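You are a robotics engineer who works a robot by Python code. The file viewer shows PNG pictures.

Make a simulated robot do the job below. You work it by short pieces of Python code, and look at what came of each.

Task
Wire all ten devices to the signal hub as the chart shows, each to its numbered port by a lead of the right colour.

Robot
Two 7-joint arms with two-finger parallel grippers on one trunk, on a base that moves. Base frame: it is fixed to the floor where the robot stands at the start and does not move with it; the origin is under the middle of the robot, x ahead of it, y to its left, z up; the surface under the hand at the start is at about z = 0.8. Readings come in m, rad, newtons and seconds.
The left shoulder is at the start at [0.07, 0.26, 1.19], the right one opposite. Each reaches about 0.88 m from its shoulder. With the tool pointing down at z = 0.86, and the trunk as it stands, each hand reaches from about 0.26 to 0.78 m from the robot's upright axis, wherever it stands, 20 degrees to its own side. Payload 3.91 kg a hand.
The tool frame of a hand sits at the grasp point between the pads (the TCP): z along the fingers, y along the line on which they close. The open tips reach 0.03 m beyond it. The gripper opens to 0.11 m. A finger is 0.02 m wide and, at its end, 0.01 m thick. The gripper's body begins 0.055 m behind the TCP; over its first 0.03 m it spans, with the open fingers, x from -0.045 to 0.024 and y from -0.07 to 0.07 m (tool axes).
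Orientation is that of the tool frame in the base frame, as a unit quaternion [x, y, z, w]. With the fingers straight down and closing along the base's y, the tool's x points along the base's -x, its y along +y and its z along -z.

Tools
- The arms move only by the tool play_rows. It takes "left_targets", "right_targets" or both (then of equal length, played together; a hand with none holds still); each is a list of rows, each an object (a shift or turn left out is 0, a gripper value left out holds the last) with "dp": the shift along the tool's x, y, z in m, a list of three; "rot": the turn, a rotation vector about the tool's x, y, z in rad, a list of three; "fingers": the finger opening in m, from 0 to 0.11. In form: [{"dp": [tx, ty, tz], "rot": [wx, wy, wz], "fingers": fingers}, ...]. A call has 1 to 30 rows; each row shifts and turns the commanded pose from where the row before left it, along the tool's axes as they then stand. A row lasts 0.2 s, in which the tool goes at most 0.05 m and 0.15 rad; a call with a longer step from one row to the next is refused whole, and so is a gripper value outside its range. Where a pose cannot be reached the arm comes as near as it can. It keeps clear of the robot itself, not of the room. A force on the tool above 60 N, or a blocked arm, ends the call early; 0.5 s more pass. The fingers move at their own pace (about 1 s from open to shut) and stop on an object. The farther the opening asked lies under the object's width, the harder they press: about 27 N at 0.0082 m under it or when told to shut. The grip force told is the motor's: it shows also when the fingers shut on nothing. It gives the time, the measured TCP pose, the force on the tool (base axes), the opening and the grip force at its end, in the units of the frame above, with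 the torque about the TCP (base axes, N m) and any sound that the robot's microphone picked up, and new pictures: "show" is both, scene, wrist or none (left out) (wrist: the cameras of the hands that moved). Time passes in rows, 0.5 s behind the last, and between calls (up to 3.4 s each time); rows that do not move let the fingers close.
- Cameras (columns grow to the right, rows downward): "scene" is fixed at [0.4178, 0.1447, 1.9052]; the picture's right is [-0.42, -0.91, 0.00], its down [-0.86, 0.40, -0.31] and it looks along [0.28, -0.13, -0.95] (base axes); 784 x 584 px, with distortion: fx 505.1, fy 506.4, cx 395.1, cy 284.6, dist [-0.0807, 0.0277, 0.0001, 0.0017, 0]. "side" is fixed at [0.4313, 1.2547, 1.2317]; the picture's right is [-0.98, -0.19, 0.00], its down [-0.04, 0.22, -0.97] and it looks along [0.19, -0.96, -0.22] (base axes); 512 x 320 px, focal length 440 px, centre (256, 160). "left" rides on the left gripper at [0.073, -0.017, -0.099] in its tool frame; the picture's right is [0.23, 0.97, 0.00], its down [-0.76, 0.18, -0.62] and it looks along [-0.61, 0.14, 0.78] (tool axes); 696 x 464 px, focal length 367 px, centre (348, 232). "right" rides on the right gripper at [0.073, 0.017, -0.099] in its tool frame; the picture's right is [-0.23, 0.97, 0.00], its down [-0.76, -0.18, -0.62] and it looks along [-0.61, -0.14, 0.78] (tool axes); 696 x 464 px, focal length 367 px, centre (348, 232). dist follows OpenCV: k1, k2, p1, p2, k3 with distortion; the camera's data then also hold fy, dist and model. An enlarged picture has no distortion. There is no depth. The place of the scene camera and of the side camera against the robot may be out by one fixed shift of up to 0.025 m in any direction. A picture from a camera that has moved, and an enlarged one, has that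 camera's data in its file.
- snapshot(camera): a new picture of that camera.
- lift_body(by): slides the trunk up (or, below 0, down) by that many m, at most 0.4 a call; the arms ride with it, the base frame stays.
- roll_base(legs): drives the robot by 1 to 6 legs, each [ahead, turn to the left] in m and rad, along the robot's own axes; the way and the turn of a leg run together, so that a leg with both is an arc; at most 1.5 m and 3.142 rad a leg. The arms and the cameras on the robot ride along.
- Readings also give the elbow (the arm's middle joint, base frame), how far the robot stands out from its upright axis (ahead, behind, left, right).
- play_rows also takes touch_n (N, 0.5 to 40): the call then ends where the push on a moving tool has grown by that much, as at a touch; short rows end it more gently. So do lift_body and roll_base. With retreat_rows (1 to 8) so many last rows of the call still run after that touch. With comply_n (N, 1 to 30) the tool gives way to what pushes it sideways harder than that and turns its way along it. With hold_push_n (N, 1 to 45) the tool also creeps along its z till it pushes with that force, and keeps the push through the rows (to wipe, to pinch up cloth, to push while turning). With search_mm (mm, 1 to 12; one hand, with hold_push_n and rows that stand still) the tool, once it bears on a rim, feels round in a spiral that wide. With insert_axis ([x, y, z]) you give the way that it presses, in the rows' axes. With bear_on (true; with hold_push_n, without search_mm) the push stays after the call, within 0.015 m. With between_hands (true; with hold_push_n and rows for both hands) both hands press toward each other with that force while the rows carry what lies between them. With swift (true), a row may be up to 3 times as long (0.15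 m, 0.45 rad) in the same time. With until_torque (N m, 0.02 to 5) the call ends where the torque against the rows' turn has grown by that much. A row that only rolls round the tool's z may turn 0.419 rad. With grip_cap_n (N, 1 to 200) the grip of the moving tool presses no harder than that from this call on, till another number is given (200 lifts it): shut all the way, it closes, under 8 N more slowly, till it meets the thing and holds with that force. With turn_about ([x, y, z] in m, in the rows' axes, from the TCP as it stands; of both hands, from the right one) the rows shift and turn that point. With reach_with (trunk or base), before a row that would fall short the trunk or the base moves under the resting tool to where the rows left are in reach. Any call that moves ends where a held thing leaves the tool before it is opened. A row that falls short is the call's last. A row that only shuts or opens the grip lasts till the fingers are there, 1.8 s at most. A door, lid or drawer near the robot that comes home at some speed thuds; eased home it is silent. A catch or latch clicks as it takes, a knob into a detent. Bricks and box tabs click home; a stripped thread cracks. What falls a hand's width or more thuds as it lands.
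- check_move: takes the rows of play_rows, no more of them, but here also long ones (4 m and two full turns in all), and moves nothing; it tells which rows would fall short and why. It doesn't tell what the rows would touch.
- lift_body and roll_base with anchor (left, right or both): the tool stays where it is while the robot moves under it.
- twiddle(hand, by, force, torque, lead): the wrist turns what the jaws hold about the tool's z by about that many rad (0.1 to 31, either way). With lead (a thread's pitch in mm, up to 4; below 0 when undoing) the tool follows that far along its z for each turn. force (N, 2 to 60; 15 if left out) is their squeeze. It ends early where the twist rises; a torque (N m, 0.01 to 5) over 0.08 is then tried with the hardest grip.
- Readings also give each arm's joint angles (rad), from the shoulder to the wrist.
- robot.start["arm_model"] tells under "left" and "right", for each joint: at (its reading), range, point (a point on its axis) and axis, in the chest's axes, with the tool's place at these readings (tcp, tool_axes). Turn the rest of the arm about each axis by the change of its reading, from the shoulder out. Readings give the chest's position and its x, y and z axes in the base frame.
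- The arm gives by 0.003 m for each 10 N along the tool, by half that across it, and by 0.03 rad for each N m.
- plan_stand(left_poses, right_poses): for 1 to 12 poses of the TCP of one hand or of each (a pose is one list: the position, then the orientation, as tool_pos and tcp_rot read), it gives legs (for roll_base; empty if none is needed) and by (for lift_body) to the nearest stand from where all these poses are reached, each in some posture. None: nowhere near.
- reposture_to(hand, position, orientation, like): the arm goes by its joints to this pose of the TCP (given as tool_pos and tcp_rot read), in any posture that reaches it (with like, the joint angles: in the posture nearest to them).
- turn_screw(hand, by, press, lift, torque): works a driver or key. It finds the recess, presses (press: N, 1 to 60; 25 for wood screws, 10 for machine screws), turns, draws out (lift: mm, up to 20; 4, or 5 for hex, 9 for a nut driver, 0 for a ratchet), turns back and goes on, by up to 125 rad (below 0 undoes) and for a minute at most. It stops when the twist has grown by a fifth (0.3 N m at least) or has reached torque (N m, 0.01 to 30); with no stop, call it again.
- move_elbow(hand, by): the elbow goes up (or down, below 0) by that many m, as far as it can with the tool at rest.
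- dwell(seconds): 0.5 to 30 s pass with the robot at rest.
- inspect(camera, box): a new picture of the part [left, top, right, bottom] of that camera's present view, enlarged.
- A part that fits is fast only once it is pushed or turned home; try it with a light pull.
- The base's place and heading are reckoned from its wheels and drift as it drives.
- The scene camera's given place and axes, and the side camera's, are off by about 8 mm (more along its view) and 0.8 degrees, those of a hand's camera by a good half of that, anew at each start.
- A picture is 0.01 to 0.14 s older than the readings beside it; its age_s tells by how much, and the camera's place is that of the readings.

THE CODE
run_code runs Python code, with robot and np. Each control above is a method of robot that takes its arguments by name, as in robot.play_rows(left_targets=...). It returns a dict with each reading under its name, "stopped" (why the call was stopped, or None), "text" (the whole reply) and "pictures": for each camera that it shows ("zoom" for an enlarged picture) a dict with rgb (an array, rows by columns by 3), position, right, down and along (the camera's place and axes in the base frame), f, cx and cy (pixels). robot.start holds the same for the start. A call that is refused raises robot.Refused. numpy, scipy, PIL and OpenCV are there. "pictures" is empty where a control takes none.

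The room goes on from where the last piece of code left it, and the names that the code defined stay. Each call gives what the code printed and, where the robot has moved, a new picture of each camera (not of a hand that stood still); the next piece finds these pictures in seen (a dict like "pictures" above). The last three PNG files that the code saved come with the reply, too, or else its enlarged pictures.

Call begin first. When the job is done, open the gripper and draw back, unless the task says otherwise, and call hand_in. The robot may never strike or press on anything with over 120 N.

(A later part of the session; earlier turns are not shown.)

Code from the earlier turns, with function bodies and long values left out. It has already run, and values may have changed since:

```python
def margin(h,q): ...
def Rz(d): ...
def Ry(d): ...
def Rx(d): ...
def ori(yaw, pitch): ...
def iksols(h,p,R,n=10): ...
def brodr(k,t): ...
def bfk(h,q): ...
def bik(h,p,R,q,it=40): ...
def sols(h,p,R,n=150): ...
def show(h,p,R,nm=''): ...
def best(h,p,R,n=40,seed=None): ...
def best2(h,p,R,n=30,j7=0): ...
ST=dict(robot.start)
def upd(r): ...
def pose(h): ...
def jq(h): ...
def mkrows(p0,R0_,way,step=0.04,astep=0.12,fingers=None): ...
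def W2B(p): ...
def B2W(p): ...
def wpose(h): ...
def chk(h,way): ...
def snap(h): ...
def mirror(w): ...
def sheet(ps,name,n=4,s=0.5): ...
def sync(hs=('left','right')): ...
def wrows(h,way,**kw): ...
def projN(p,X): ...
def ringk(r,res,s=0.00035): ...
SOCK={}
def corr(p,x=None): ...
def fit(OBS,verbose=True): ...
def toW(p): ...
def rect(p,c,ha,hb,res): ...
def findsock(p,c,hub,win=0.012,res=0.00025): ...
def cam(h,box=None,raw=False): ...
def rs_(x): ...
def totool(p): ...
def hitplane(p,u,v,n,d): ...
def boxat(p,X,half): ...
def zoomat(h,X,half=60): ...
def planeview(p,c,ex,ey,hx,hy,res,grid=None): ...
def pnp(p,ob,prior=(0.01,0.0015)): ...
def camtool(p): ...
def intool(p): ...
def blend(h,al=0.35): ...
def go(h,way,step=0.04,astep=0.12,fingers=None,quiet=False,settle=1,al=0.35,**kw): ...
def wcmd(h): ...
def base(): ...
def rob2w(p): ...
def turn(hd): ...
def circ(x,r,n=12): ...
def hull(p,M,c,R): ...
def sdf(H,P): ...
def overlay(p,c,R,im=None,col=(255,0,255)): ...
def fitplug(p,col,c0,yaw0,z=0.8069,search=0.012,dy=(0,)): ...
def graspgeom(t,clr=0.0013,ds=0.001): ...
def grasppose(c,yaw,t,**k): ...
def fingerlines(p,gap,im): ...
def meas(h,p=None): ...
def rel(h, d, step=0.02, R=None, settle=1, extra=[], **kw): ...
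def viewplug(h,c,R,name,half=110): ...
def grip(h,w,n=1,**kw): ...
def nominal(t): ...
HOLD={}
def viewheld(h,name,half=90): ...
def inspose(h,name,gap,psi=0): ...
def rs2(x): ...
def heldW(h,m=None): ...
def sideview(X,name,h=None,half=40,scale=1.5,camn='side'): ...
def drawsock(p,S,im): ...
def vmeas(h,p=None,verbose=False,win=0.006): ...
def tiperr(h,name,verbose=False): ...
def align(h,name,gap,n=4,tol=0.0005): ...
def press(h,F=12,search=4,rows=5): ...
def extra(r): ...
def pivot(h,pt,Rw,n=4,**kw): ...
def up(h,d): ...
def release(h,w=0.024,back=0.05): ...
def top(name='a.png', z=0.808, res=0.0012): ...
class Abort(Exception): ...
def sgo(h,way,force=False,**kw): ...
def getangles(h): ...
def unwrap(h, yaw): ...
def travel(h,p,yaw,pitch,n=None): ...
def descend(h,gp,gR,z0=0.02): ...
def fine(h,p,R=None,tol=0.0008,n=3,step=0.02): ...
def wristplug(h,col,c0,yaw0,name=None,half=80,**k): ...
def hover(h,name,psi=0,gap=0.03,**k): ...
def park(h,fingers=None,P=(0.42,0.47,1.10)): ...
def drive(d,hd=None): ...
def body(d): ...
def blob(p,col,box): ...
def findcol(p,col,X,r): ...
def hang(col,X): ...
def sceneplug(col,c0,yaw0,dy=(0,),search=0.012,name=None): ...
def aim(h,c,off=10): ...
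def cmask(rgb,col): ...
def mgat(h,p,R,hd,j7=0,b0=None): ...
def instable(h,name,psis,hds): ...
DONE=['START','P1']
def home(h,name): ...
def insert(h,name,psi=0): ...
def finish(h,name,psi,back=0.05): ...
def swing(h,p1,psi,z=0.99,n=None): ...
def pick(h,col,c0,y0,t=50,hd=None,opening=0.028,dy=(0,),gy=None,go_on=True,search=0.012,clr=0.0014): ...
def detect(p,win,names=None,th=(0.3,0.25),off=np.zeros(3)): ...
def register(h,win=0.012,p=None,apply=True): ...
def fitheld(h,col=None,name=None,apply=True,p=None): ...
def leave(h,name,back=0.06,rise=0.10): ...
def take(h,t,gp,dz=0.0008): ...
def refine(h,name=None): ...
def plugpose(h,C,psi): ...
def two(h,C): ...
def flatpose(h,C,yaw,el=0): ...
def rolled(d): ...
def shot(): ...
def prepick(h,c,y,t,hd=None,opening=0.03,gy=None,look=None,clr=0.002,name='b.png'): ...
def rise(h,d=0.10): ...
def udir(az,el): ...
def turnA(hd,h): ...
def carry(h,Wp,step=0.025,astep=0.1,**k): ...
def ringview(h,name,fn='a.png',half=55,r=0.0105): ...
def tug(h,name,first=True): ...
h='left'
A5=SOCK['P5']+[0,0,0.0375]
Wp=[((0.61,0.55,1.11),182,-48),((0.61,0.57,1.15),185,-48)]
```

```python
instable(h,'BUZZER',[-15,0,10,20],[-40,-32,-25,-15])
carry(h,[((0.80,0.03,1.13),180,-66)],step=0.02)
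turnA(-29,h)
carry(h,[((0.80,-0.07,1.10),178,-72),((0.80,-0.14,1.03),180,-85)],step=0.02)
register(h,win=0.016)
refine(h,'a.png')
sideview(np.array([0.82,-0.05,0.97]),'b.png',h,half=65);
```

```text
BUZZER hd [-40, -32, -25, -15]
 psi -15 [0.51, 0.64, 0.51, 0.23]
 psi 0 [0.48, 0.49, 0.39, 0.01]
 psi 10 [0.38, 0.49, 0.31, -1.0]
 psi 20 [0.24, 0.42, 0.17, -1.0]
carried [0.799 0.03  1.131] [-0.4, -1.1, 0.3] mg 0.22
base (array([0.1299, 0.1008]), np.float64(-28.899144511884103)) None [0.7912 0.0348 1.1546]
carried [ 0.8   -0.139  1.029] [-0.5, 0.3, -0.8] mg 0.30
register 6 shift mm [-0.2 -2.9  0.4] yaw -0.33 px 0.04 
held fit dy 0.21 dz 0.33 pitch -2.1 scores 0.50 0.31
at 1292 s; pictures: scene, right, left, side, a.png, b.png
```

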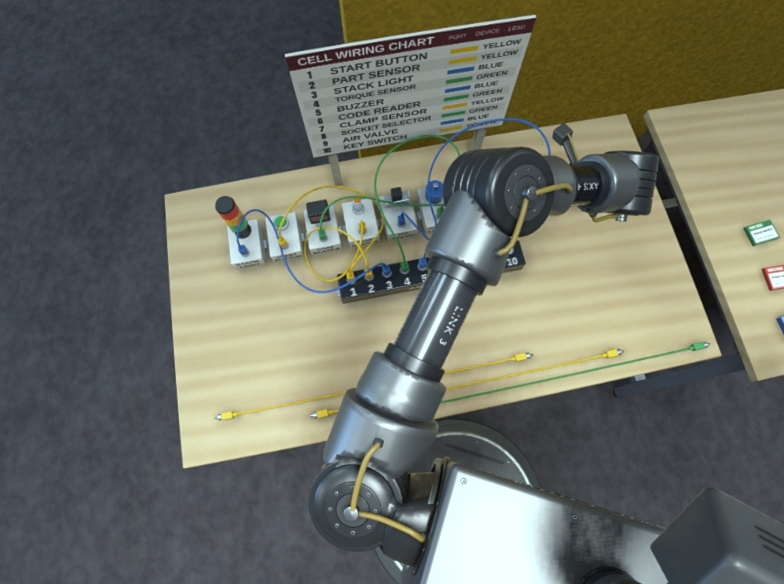

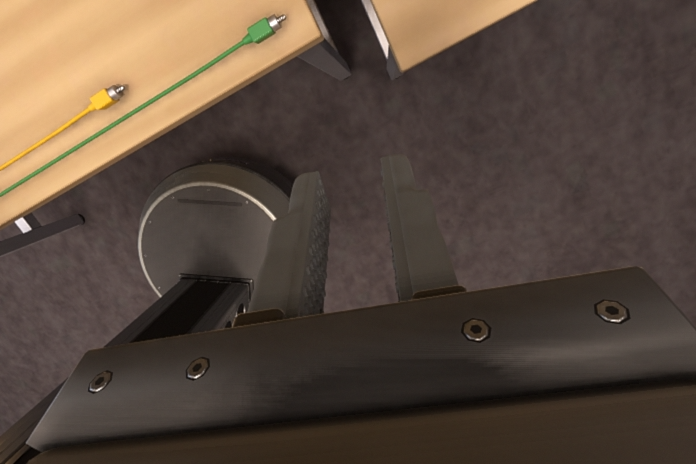

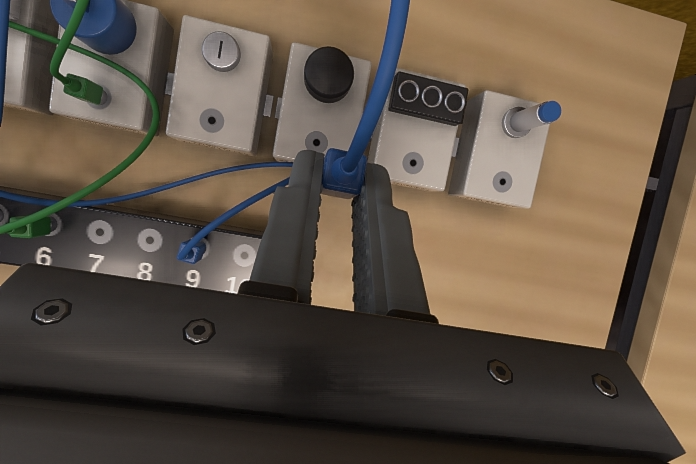

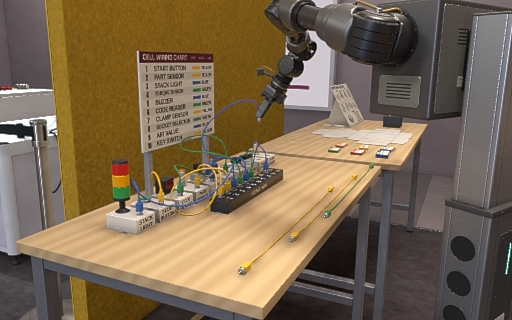

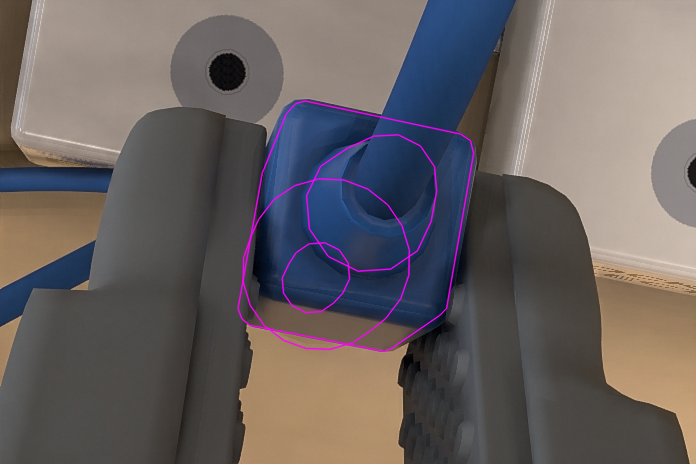

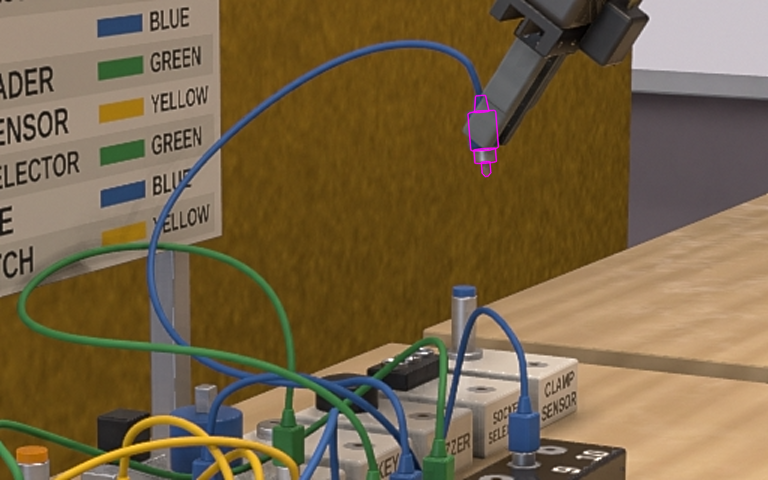

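```python
hover(h,'BUZZER',8,0.08)
ip,iR=inspose(h,'BUZZER',0.016,8)
r=go(h,[(ip,iR)],step=0.008,touch_n=4);print(r['stopped'])
print(tiperr(h,'BUZZER',True))
sideview(np.array([0.80,-0.12,0.90]),'b.png',h,half=36);
```

```text
left at [ 0.8177 -0.1371  0.905 ] err mm [1.5 0.8 1.7] deg 0.2 mg 0.25 F [-0.5, -0.4, 0.0] gap 0.0139
None
vmeas ['KEY', 'SELECT', 'CLAMP'] [-1.4 -0.9  0.7] [-0.07  0.    0.11]
(array([-0.0005, -0.0001,  0.0163]), array([ 0.0047,  0.0009, -1.    ]))
at 1297 s; pictures: scene, left, side, b.png
```

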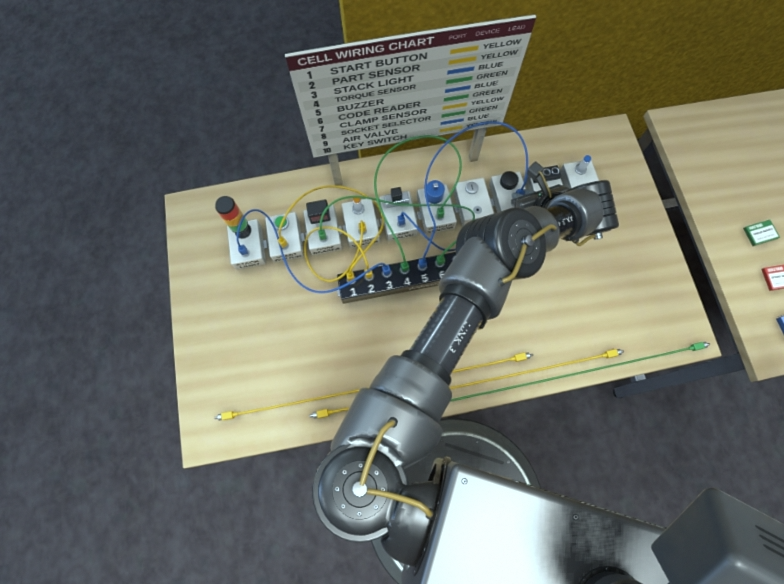

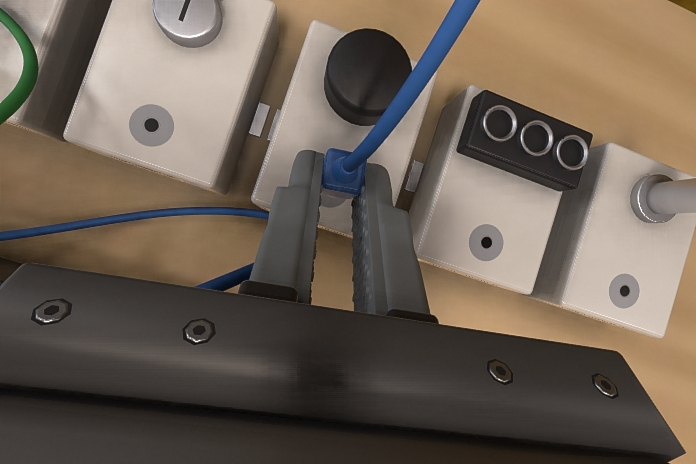

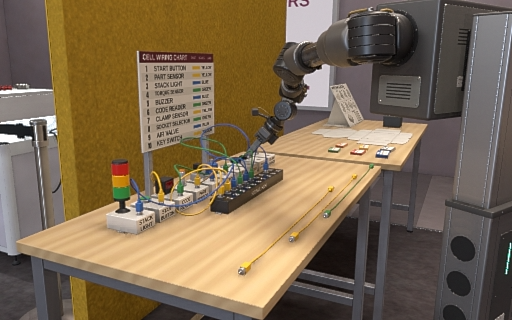

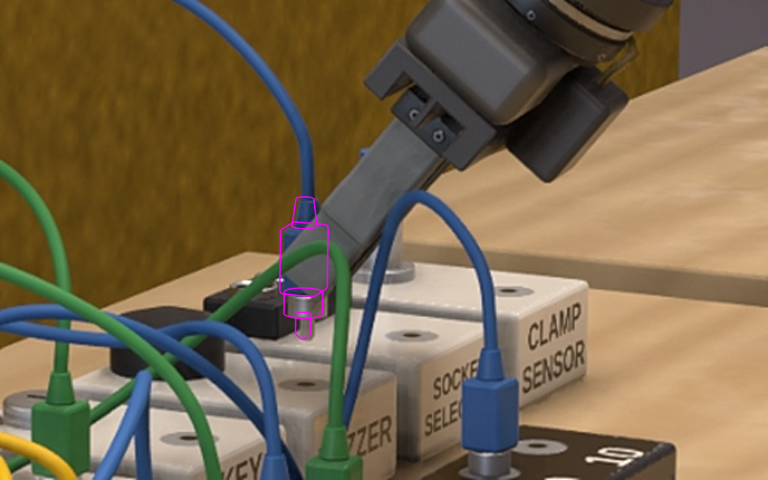

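```python
ok,e=insert(h,'BUZZER',8)
assert ok
leave(h,'BUZZER',back=0.06,rise=0.11)
park(h);turn(0);top();print(DONE)
```

```text
vmeas ['KEY', 'SELECT', 'CLAMP'] [-0.4 -0.8  0.6] [-0.06 -0.    0.03]
tip-sock mm [0.02 0.26 4.03] axis [ 0.005  0.    -1.   ]
pre-push [-0.  -0.1 -4.3] [ 0.013  0.001 -1.   ] [-0.3, 0.6, 7.7] 
push 16 [ 0.1 -0.1 -9.5] [ 0.018  0.001 -1.   ] [-1.2, 0.8, 14.1] heard: snap
tug [-0.27, -1.07, -4.14] tip [-0.1 -0.1 -9.4] 
released 0.0237 [0.1, 0.1, 0.1] 
clear [0.3, -1.4, -0.2] 
base (array([0.1333, 0.1038]), np.float64(-0.8139342039392581))
['START', 'P1', 'P9', 'AIR', 'PART', 'P2', 'CODE', 'P6', 'P3', 'STACK', 'P4', 'TORQUE', 'P5', 'BUZZER']
at 1321 s; pictures: scene, right, left, side, a.png
```

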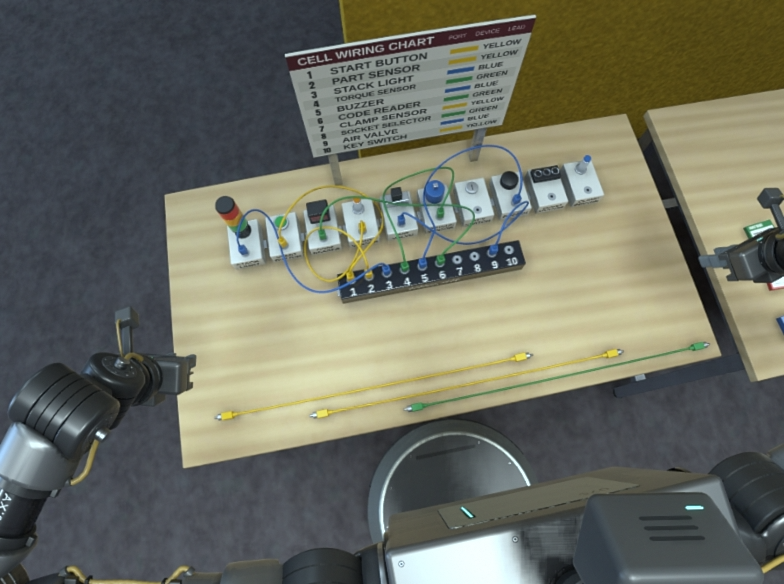

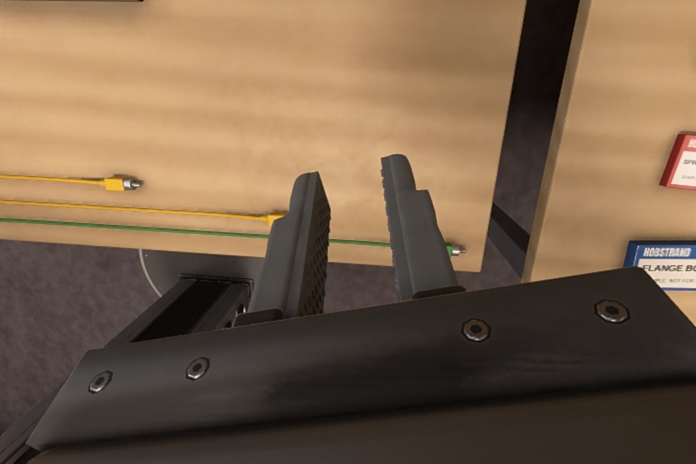

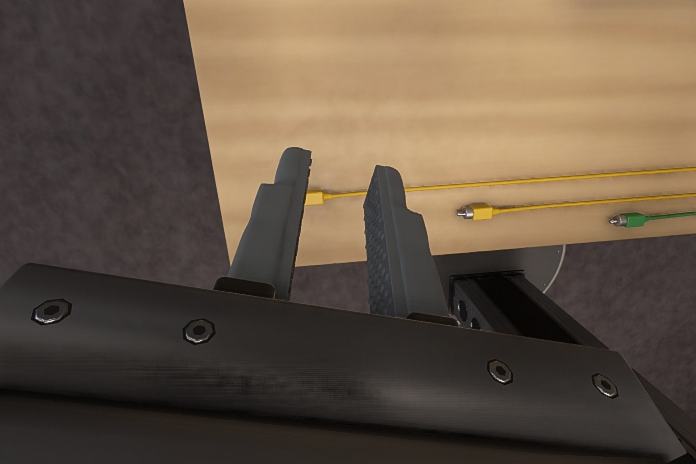

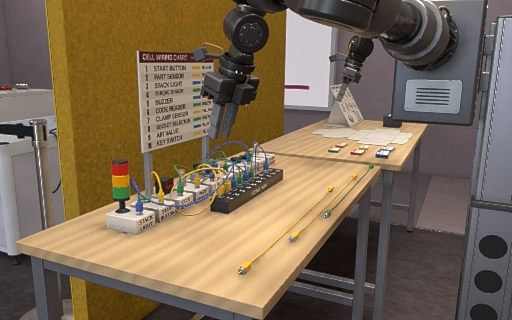

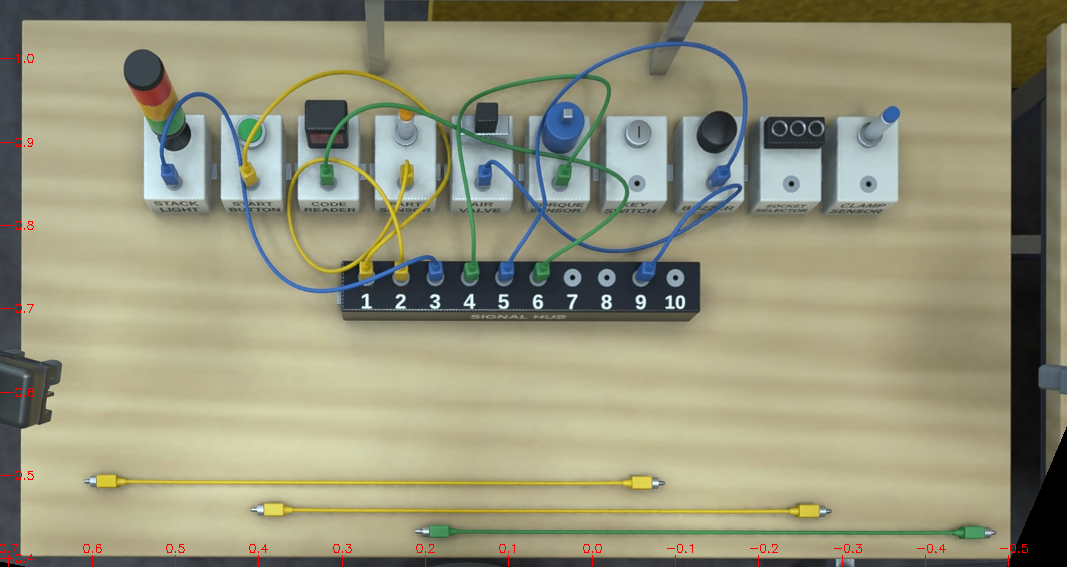

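```python
h='left'
c,y,q=sceneplug('Y',(0.49,-0.06),-90)
gp,gR=grasppose(c,y,50,clr=0.0014)
hds=[-40,-30,-22,-15]
print([round(float(mgat(h,gp,gR,hd,-.3)),2) for hd in hds])
HOLD[h]=nominal(50)
instable(h,'P10',[-15,-5,5],hds)
c,y=pick(h,'Y',(0.49,-0.06),-90,t=50,hd=-24,opening=0.028)
```

```text
[0.35, 0.45, 0.54, 0.63]
P10 hd [-40, -30, -22, -15]
 psi -15 [0.23, 0.31, 0.36, 0.4]
 psi -5 [0.18, 0.26, 0.25, 0.32]
 psi 5 [0.16, 0.21, 0.3, 0.22]
plug [ 0.4909 -0.0584  0.8076] -89.6 0.93
base (array([0.1381, 0.0985]), np.float64(-24.362499583816096))
register 4 shift mm [0.4 0.4 0.2] yaw 0.24 px 0.12 
at grasp, err mm [-0.4  0.  -0.5] F [0.3, -0.3, -0.4]
grip 0.0138 27.0 [0.4, -0.1, 0.6]
lifted 0.0137 [-0.3, -0.4, 0.8]
at 1337 s; pictures: scene, right, left, side, a.png, b.png
```

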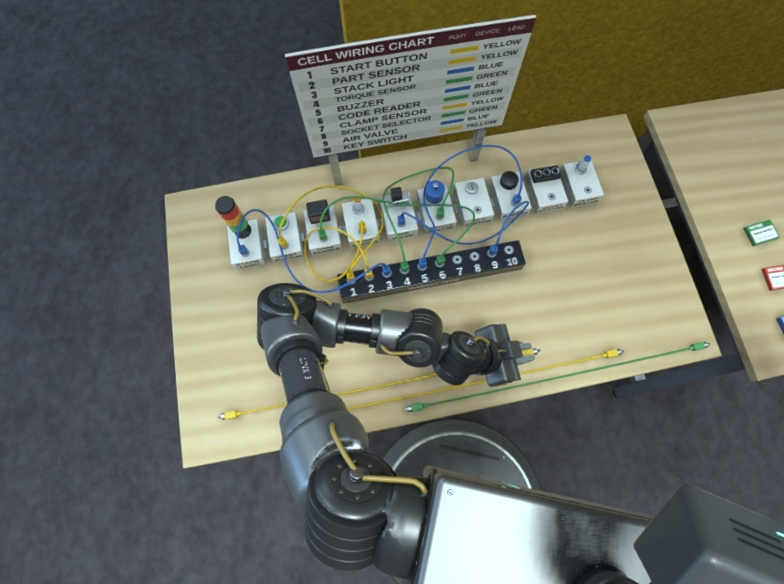

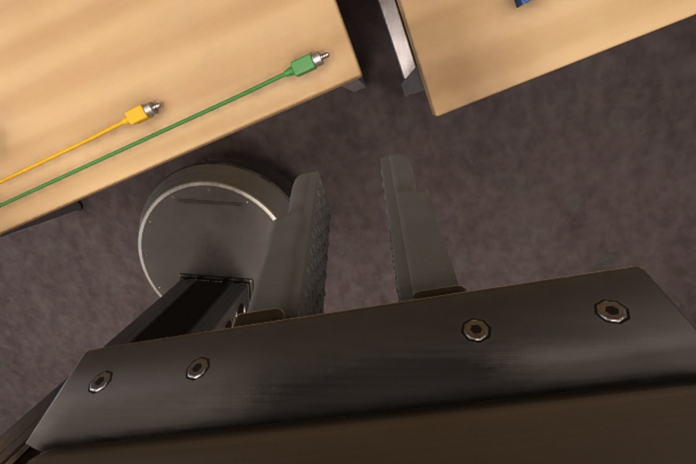

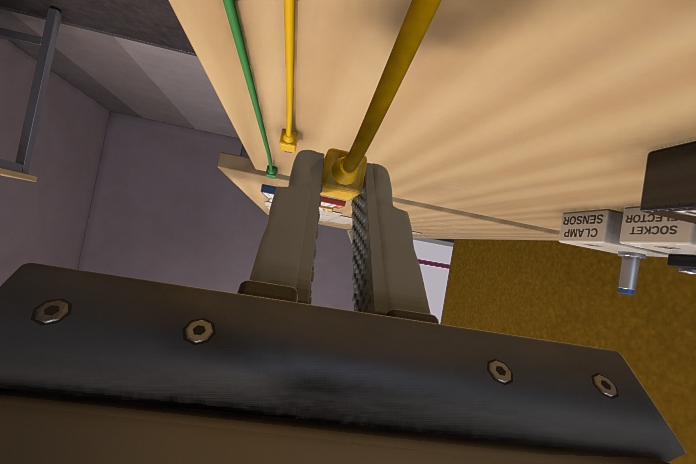

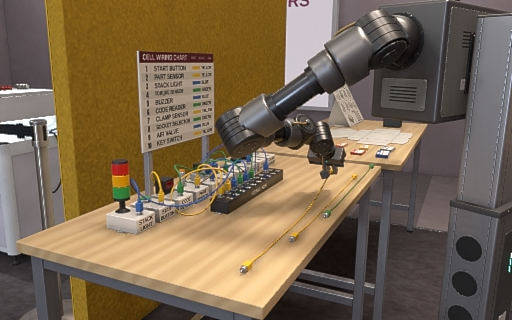

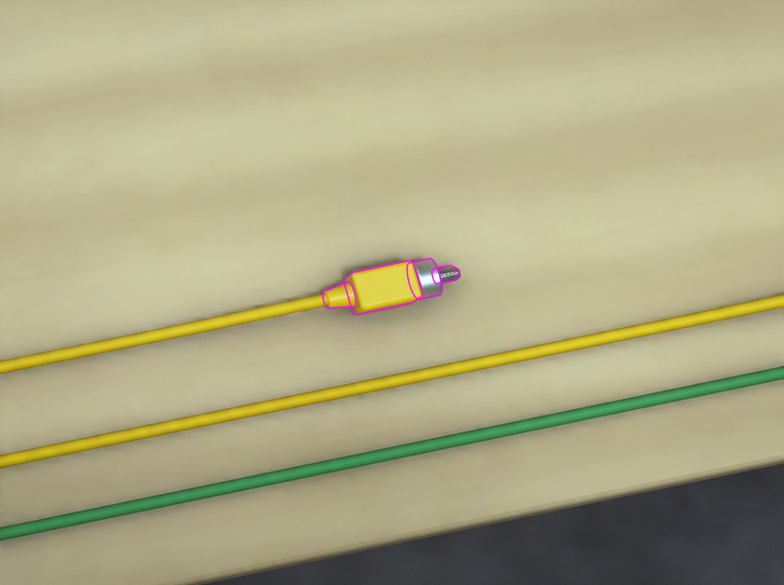

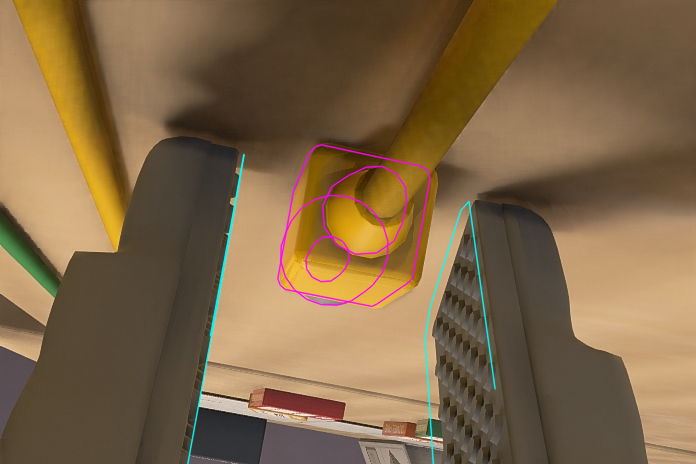

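```python
carry(h,[((0.54,-0.13,0.93),265,-12),((0.61,-0.25,0.94),255,-22)],step=0.02)
print(ST['left_elbow'] if 'left_elbow' in ST else [k for k in ST if 'elbow' in k])
carry(h,[((0.63,-0.19,0.95),220,-50),((0.655,-0.12,0.94),185,-78)],step=0.02)
sgo(h,[plugpose(h,(0.675,-0.095,0.93),-5)],step=0.02,astep=0.08)
register(h,win=0.016)
refine(h,'a.png')
sideview(np.array([0.68,-0.05,0.90]),'b.png',h,half=55);
```

```text
carried [ 0.611 -0.252  0.942] [0.5, -0.3, -0.5] mg 0.36
[0.6371, -0.036, 1.2245]
carried [ 0.657 -0.12   0.941] [0.3, 0.3, -0.5] mg 0.15
register ['P7', 'P8', 'P10'] shift mm [-0.6 -0.5 -0.8] yaw -0.12 px 0.02 
held fit dy 0.20 dz 0.39 pitch -1.2 scores 0.50 0.59
at 1345 s; pictures: scene, left, side, a.png, b.png
```

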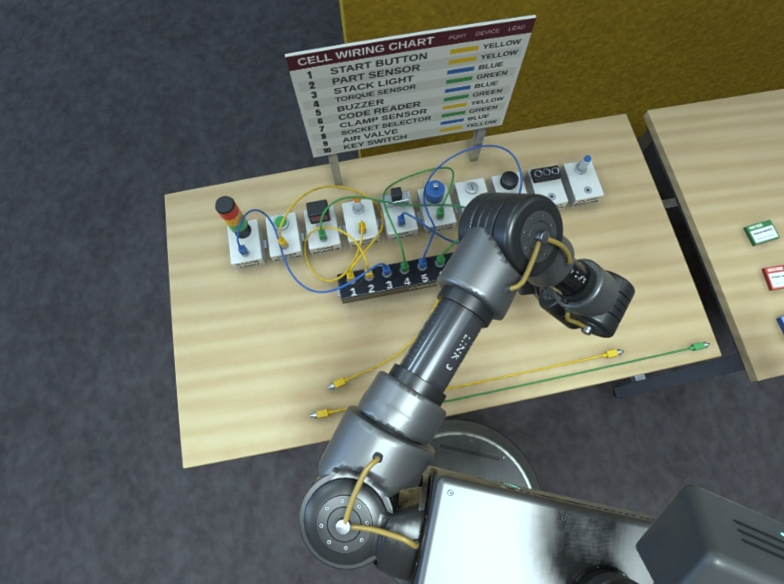

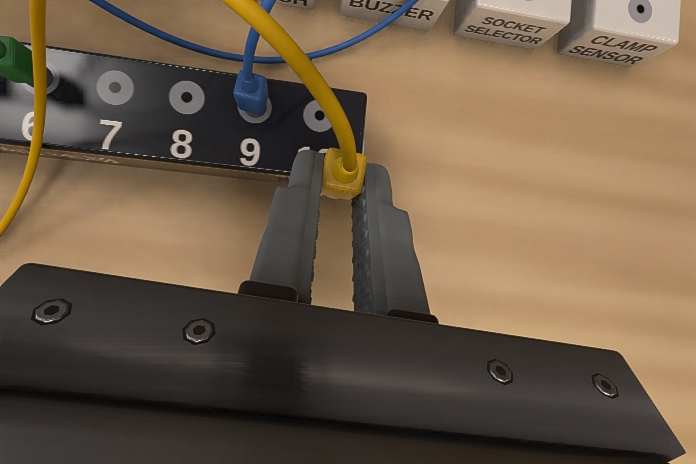

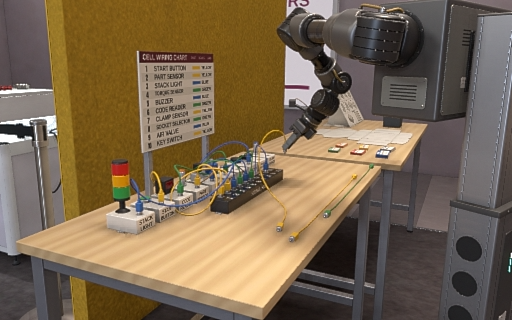

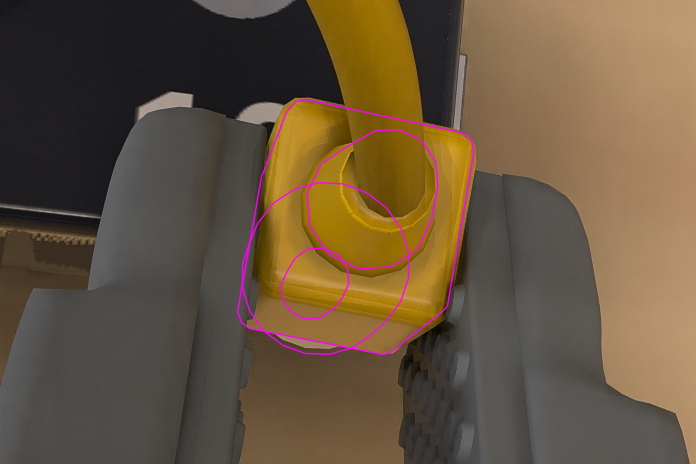

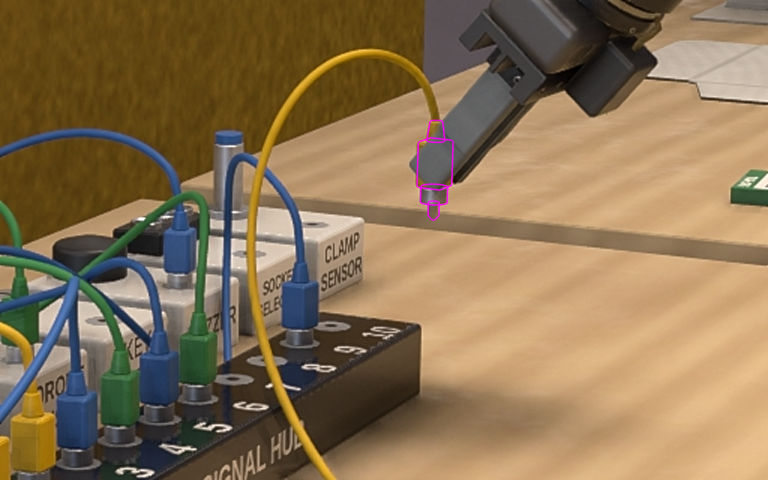

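```python
hover(h,'P10',-5,0.012)
sideview(heldW(h)[0],'b.png',h,half=30);
print(tiperr(h,'P10',True),ST[h+'_force'],margin(h,jq(h)))
```

```text
vmeas ['P7', 'P8', 'SELECT'] [ 0.1 -0.5  0.4] [-0.04 -0.01 -0.03]
(array([-0.0013, -0.0009,  0.0119]), array([ 0.0031,  0.0011, -1.    ])) [0.1, 0.2, -0.1] 0.26043000000000005
at 1347 s; pictures: scene, left, side, b.png
```

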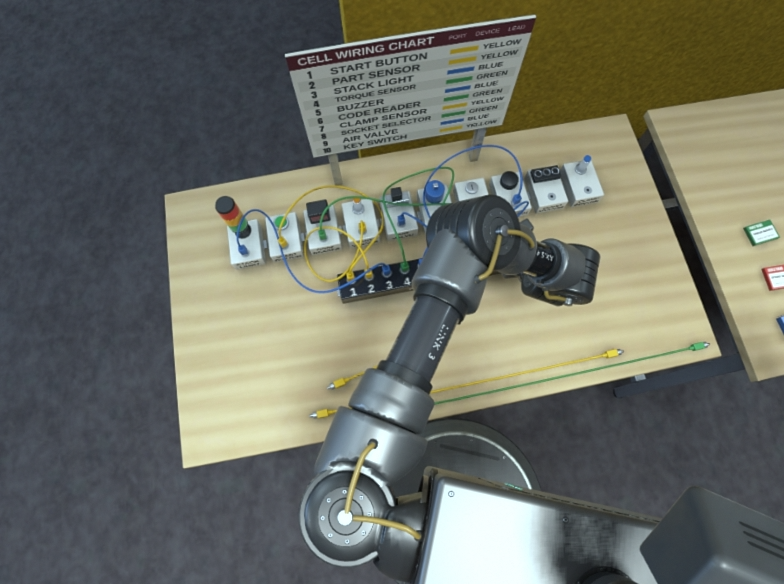

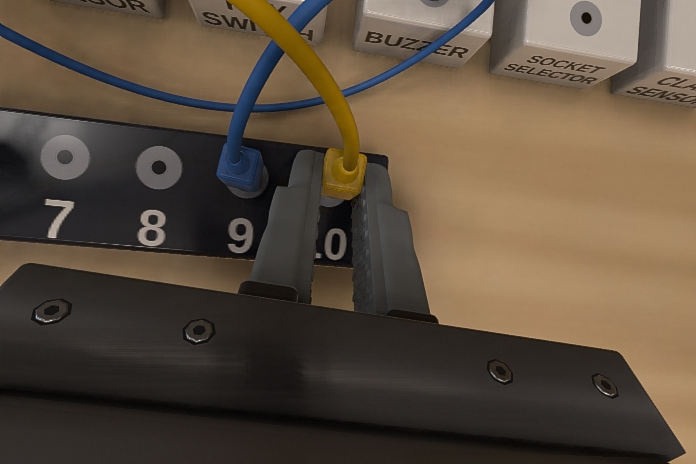

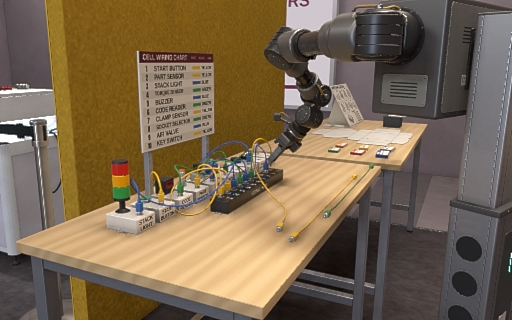

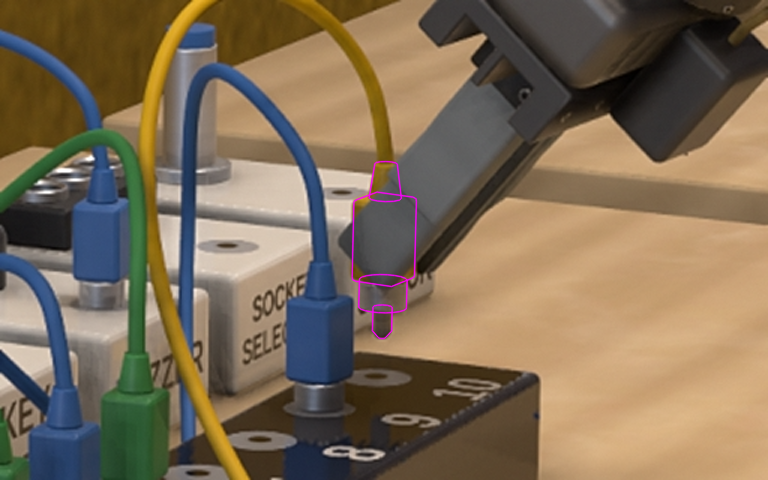

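```python
finish(h,'P10',-5)
park(h);turn(18);top();print(DONE)
```

```text
vmeas ['P7', 'P8'] [ 0.8 -0.4  1.4] [ 0.01 -0.   -0.13]
tip-sock mm [0.36 0.03 4.08] axis [ 0.005  0.    -1.   ]
pre-push [-0.   0.2 -4.7] [ 0.003  0.001 -1.   ] [-2.7, -0.2, 7.4] 
push 16 [-0.1  0.1 -9.7] [ 0.008  0.001 -1.   ] [-1.8, 1.4, 16.1] heard: snap
tug [-1.92, 2.16, -5.32] tip [ -0.2   0.2 -10. ] 
released 0.0237 [-0.1, 0.6, -0.4] 
clear [0.1, 0.4, -0.3] 
left at [0.7157 0.3518 1.0934] err mm [ 2.1 -1.3 -6.6] deg 0.4 mg 0.14 F [0.0, -0.3, 0.0] gap 0.0237
base (array([0.1324, 0.0968]), np.float64(17.40796861883274))
['START', 'P1', 'P9', 'AIR', 'PART', 'P2', 'CODE', 'P6', 'P3', 'STACK', 'P4', 'TORQUE', 'P5', 'BUZZER', 'P10']
at 1371 s; pictures: scene, right, left, side, a.png
```

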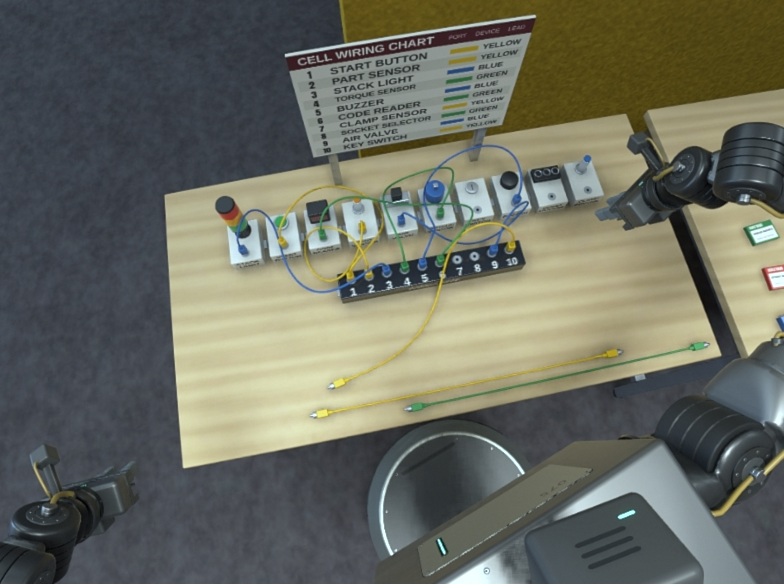

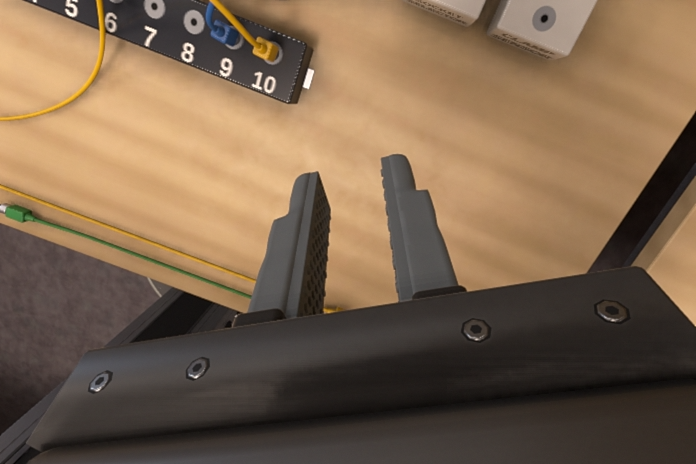

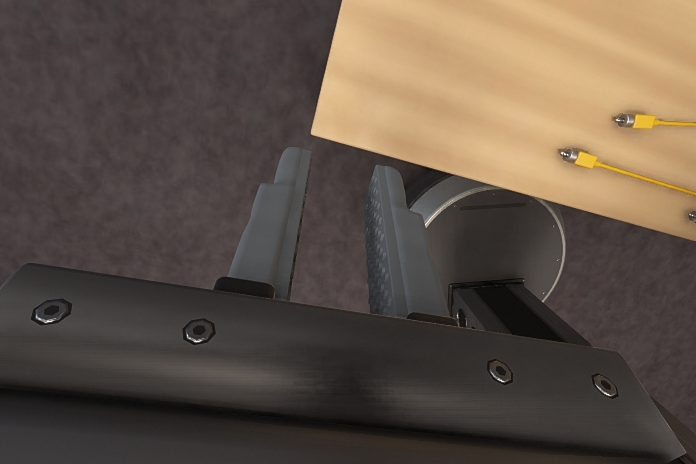

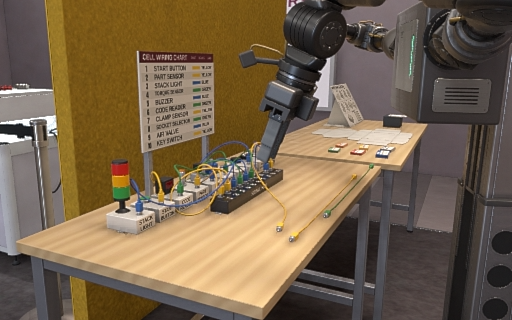

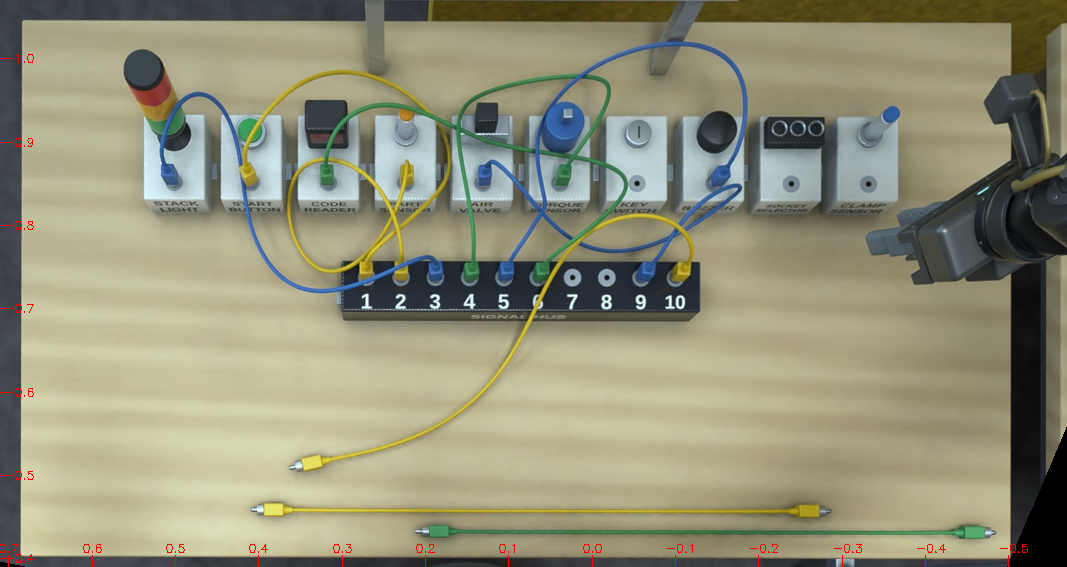

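```python
h='right'
c,y=pick(h,'Y',(0.516,0.335),101,t=52,hd=28,opening=0.028,dy=(-6,0,6))
carry(h,[((0.515,0.29,0.97),110,-5),((0.50,0.18,1.02),128,-15)])
turnA(0,h)
carry(h,[((0.52,0.0,1.02),152,-25),((0.55,-0.14,1.03),170,-33)])
sideview(np.array([0.66,-0.02,0.93]),'b.png',half=65);
```

```text
plug [0.5147 0.3349 0.8076] 101.6 0.78
Traceback (most recent call last):
  File "code146", line 2, in <module>
    c,y=pick(h,'Y',(0.516,0.335),101,t=52,hd=28,opening=0.028,dy=(-6,0,6))
        ~~~~^^^^^^^^^^^^^^^^^^^^^^^^^^^^^^^^^^^^^^^^^^^^^^^^^^^^^^^^^^^^^^
  File "code71", line 3, in pick
    if q<0.85: raise Abort('poor fit')
               ^^^^^^^^^^^^^^^^^^^^^^^
Abort: poor fit
at 1371 s; pictures: a.png
```

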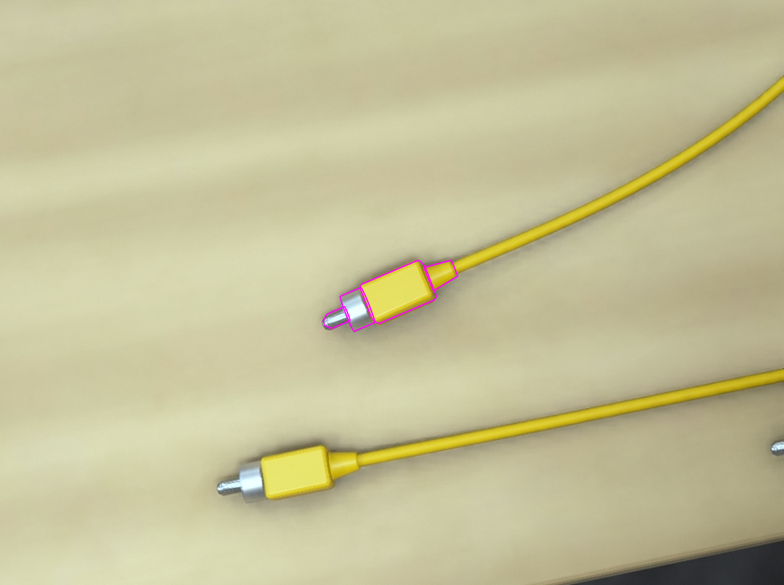

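```python
c,y,q=sceneplug('Y',(0.516,0.335),101,dy=(-6,0,6))
gp,gR=prepick(h,c,y,52,hd=18,opening=0.028,look=np.array([0.68,0.03,1.08]),clr=0.0014)
take(h,52,gp)
carry(h,[((0.515,0.29,0.97),110,-5),((0.50,0.18,1.02),128,-15)])
turnA(0,h)
carry(h,[((0.52,0.0,1.02),152,-25),((0.55,-0.14,1.03),170,-33)])
sideview(np.array([0.66,-0.02,0.93]),'a.png',half=65);
```

```text
register ['P7', 'P8', 'KEY'] shift mm [0.4 2.7 0.1] yaw 0.44 px 0.05 
at grasp, err mm [-0.1  0.1 -0.7] F [-0.6, -0.3, -0.8]
grip 0.0139 26.6 [-0.8, -0.9, 0.5]
lifted 0.0139 [0.2, 0.3, 0.0]
carried [0.501 0.181 1.021] [0.1, 0.6, -0.2] mg 0.34
base (array([0.1349, 0.0951]), np.float64(0.25690178420043885)) None [0.5072 0.174  1.0435]
carried [ 0.551 -0.141  1.031] [0.6, -0.4, -0.3] mg 0.26
at 1393 s; pictures: scene, right, left, side, b.png, a.png
```

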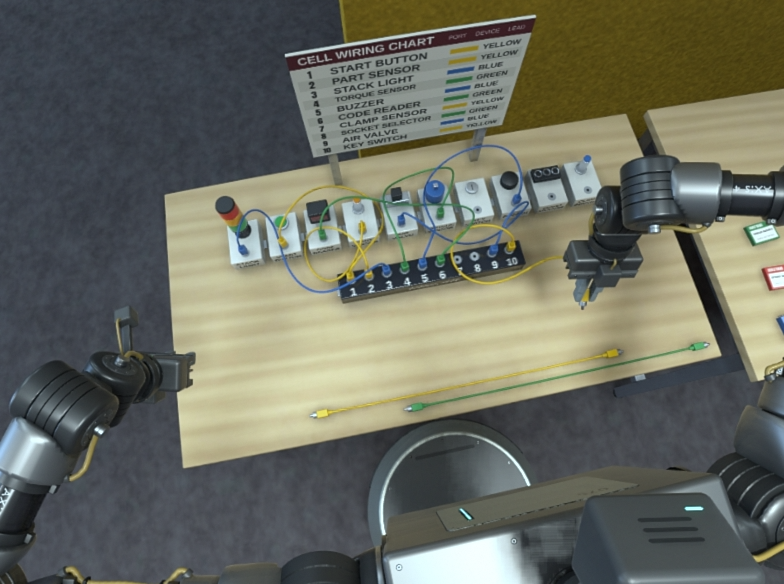

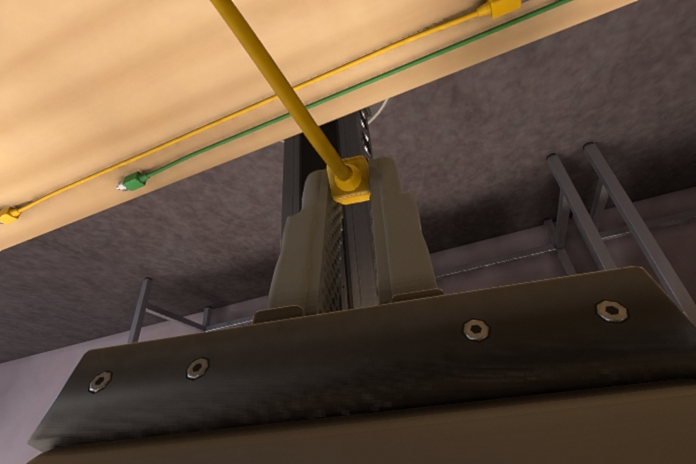

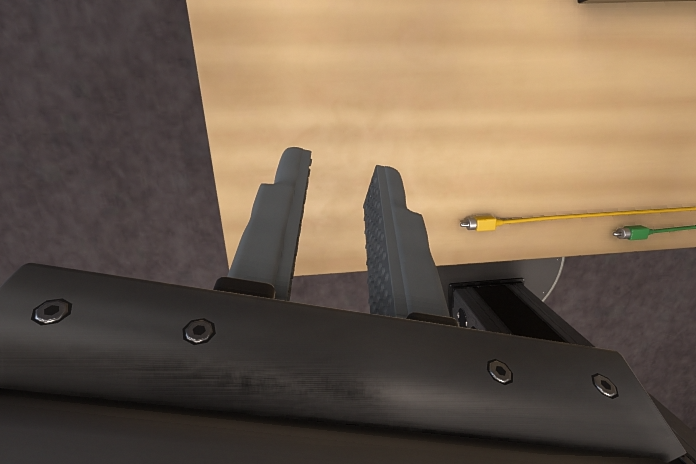

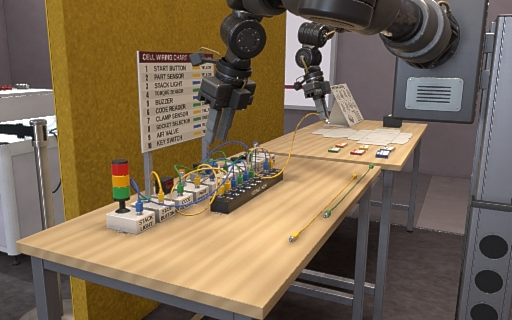

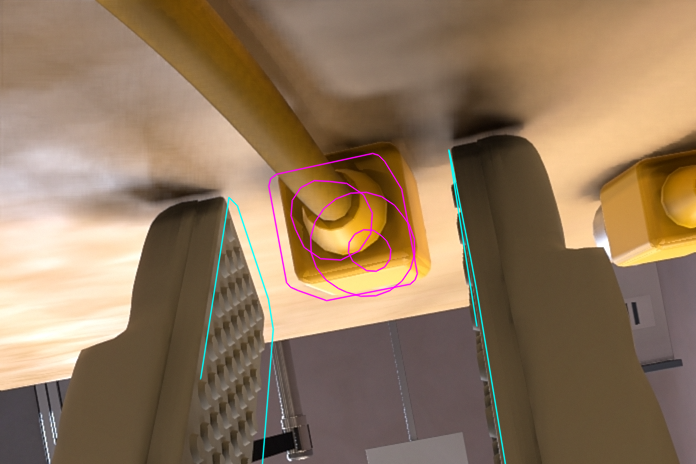

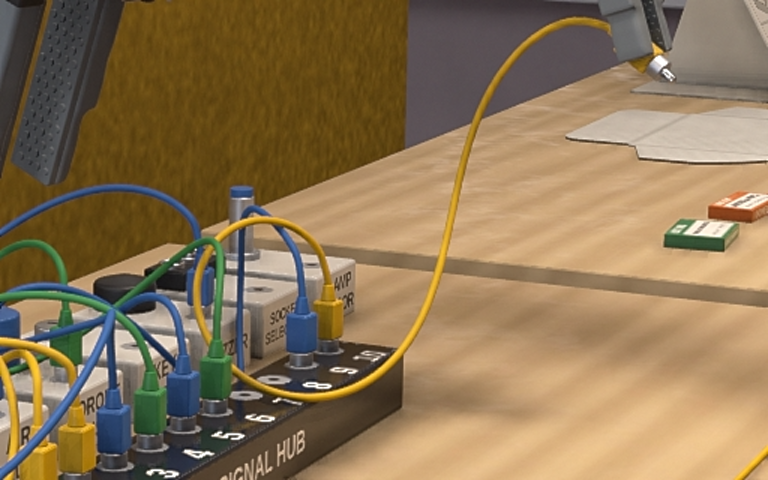

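```python
A10=SOCK['P10']+[0,0,0.0375]
carry(h,[((0.53,0.03,1.08),155,-22),((0.55,0.22,1.19),140,-15)],step=0.02)
print(np.linalg.norm(heldW(h)[0]-A10))
sideview(np.array([0.70,0.0,0.96]),'a.png',half=65);
```

```text
carried [0.55  0.221 1.189] [0.3, -0.3, -0.5] mg 0.38
0.474419234637756
at 1398 s; pictures: scene, right, side, a.png
```

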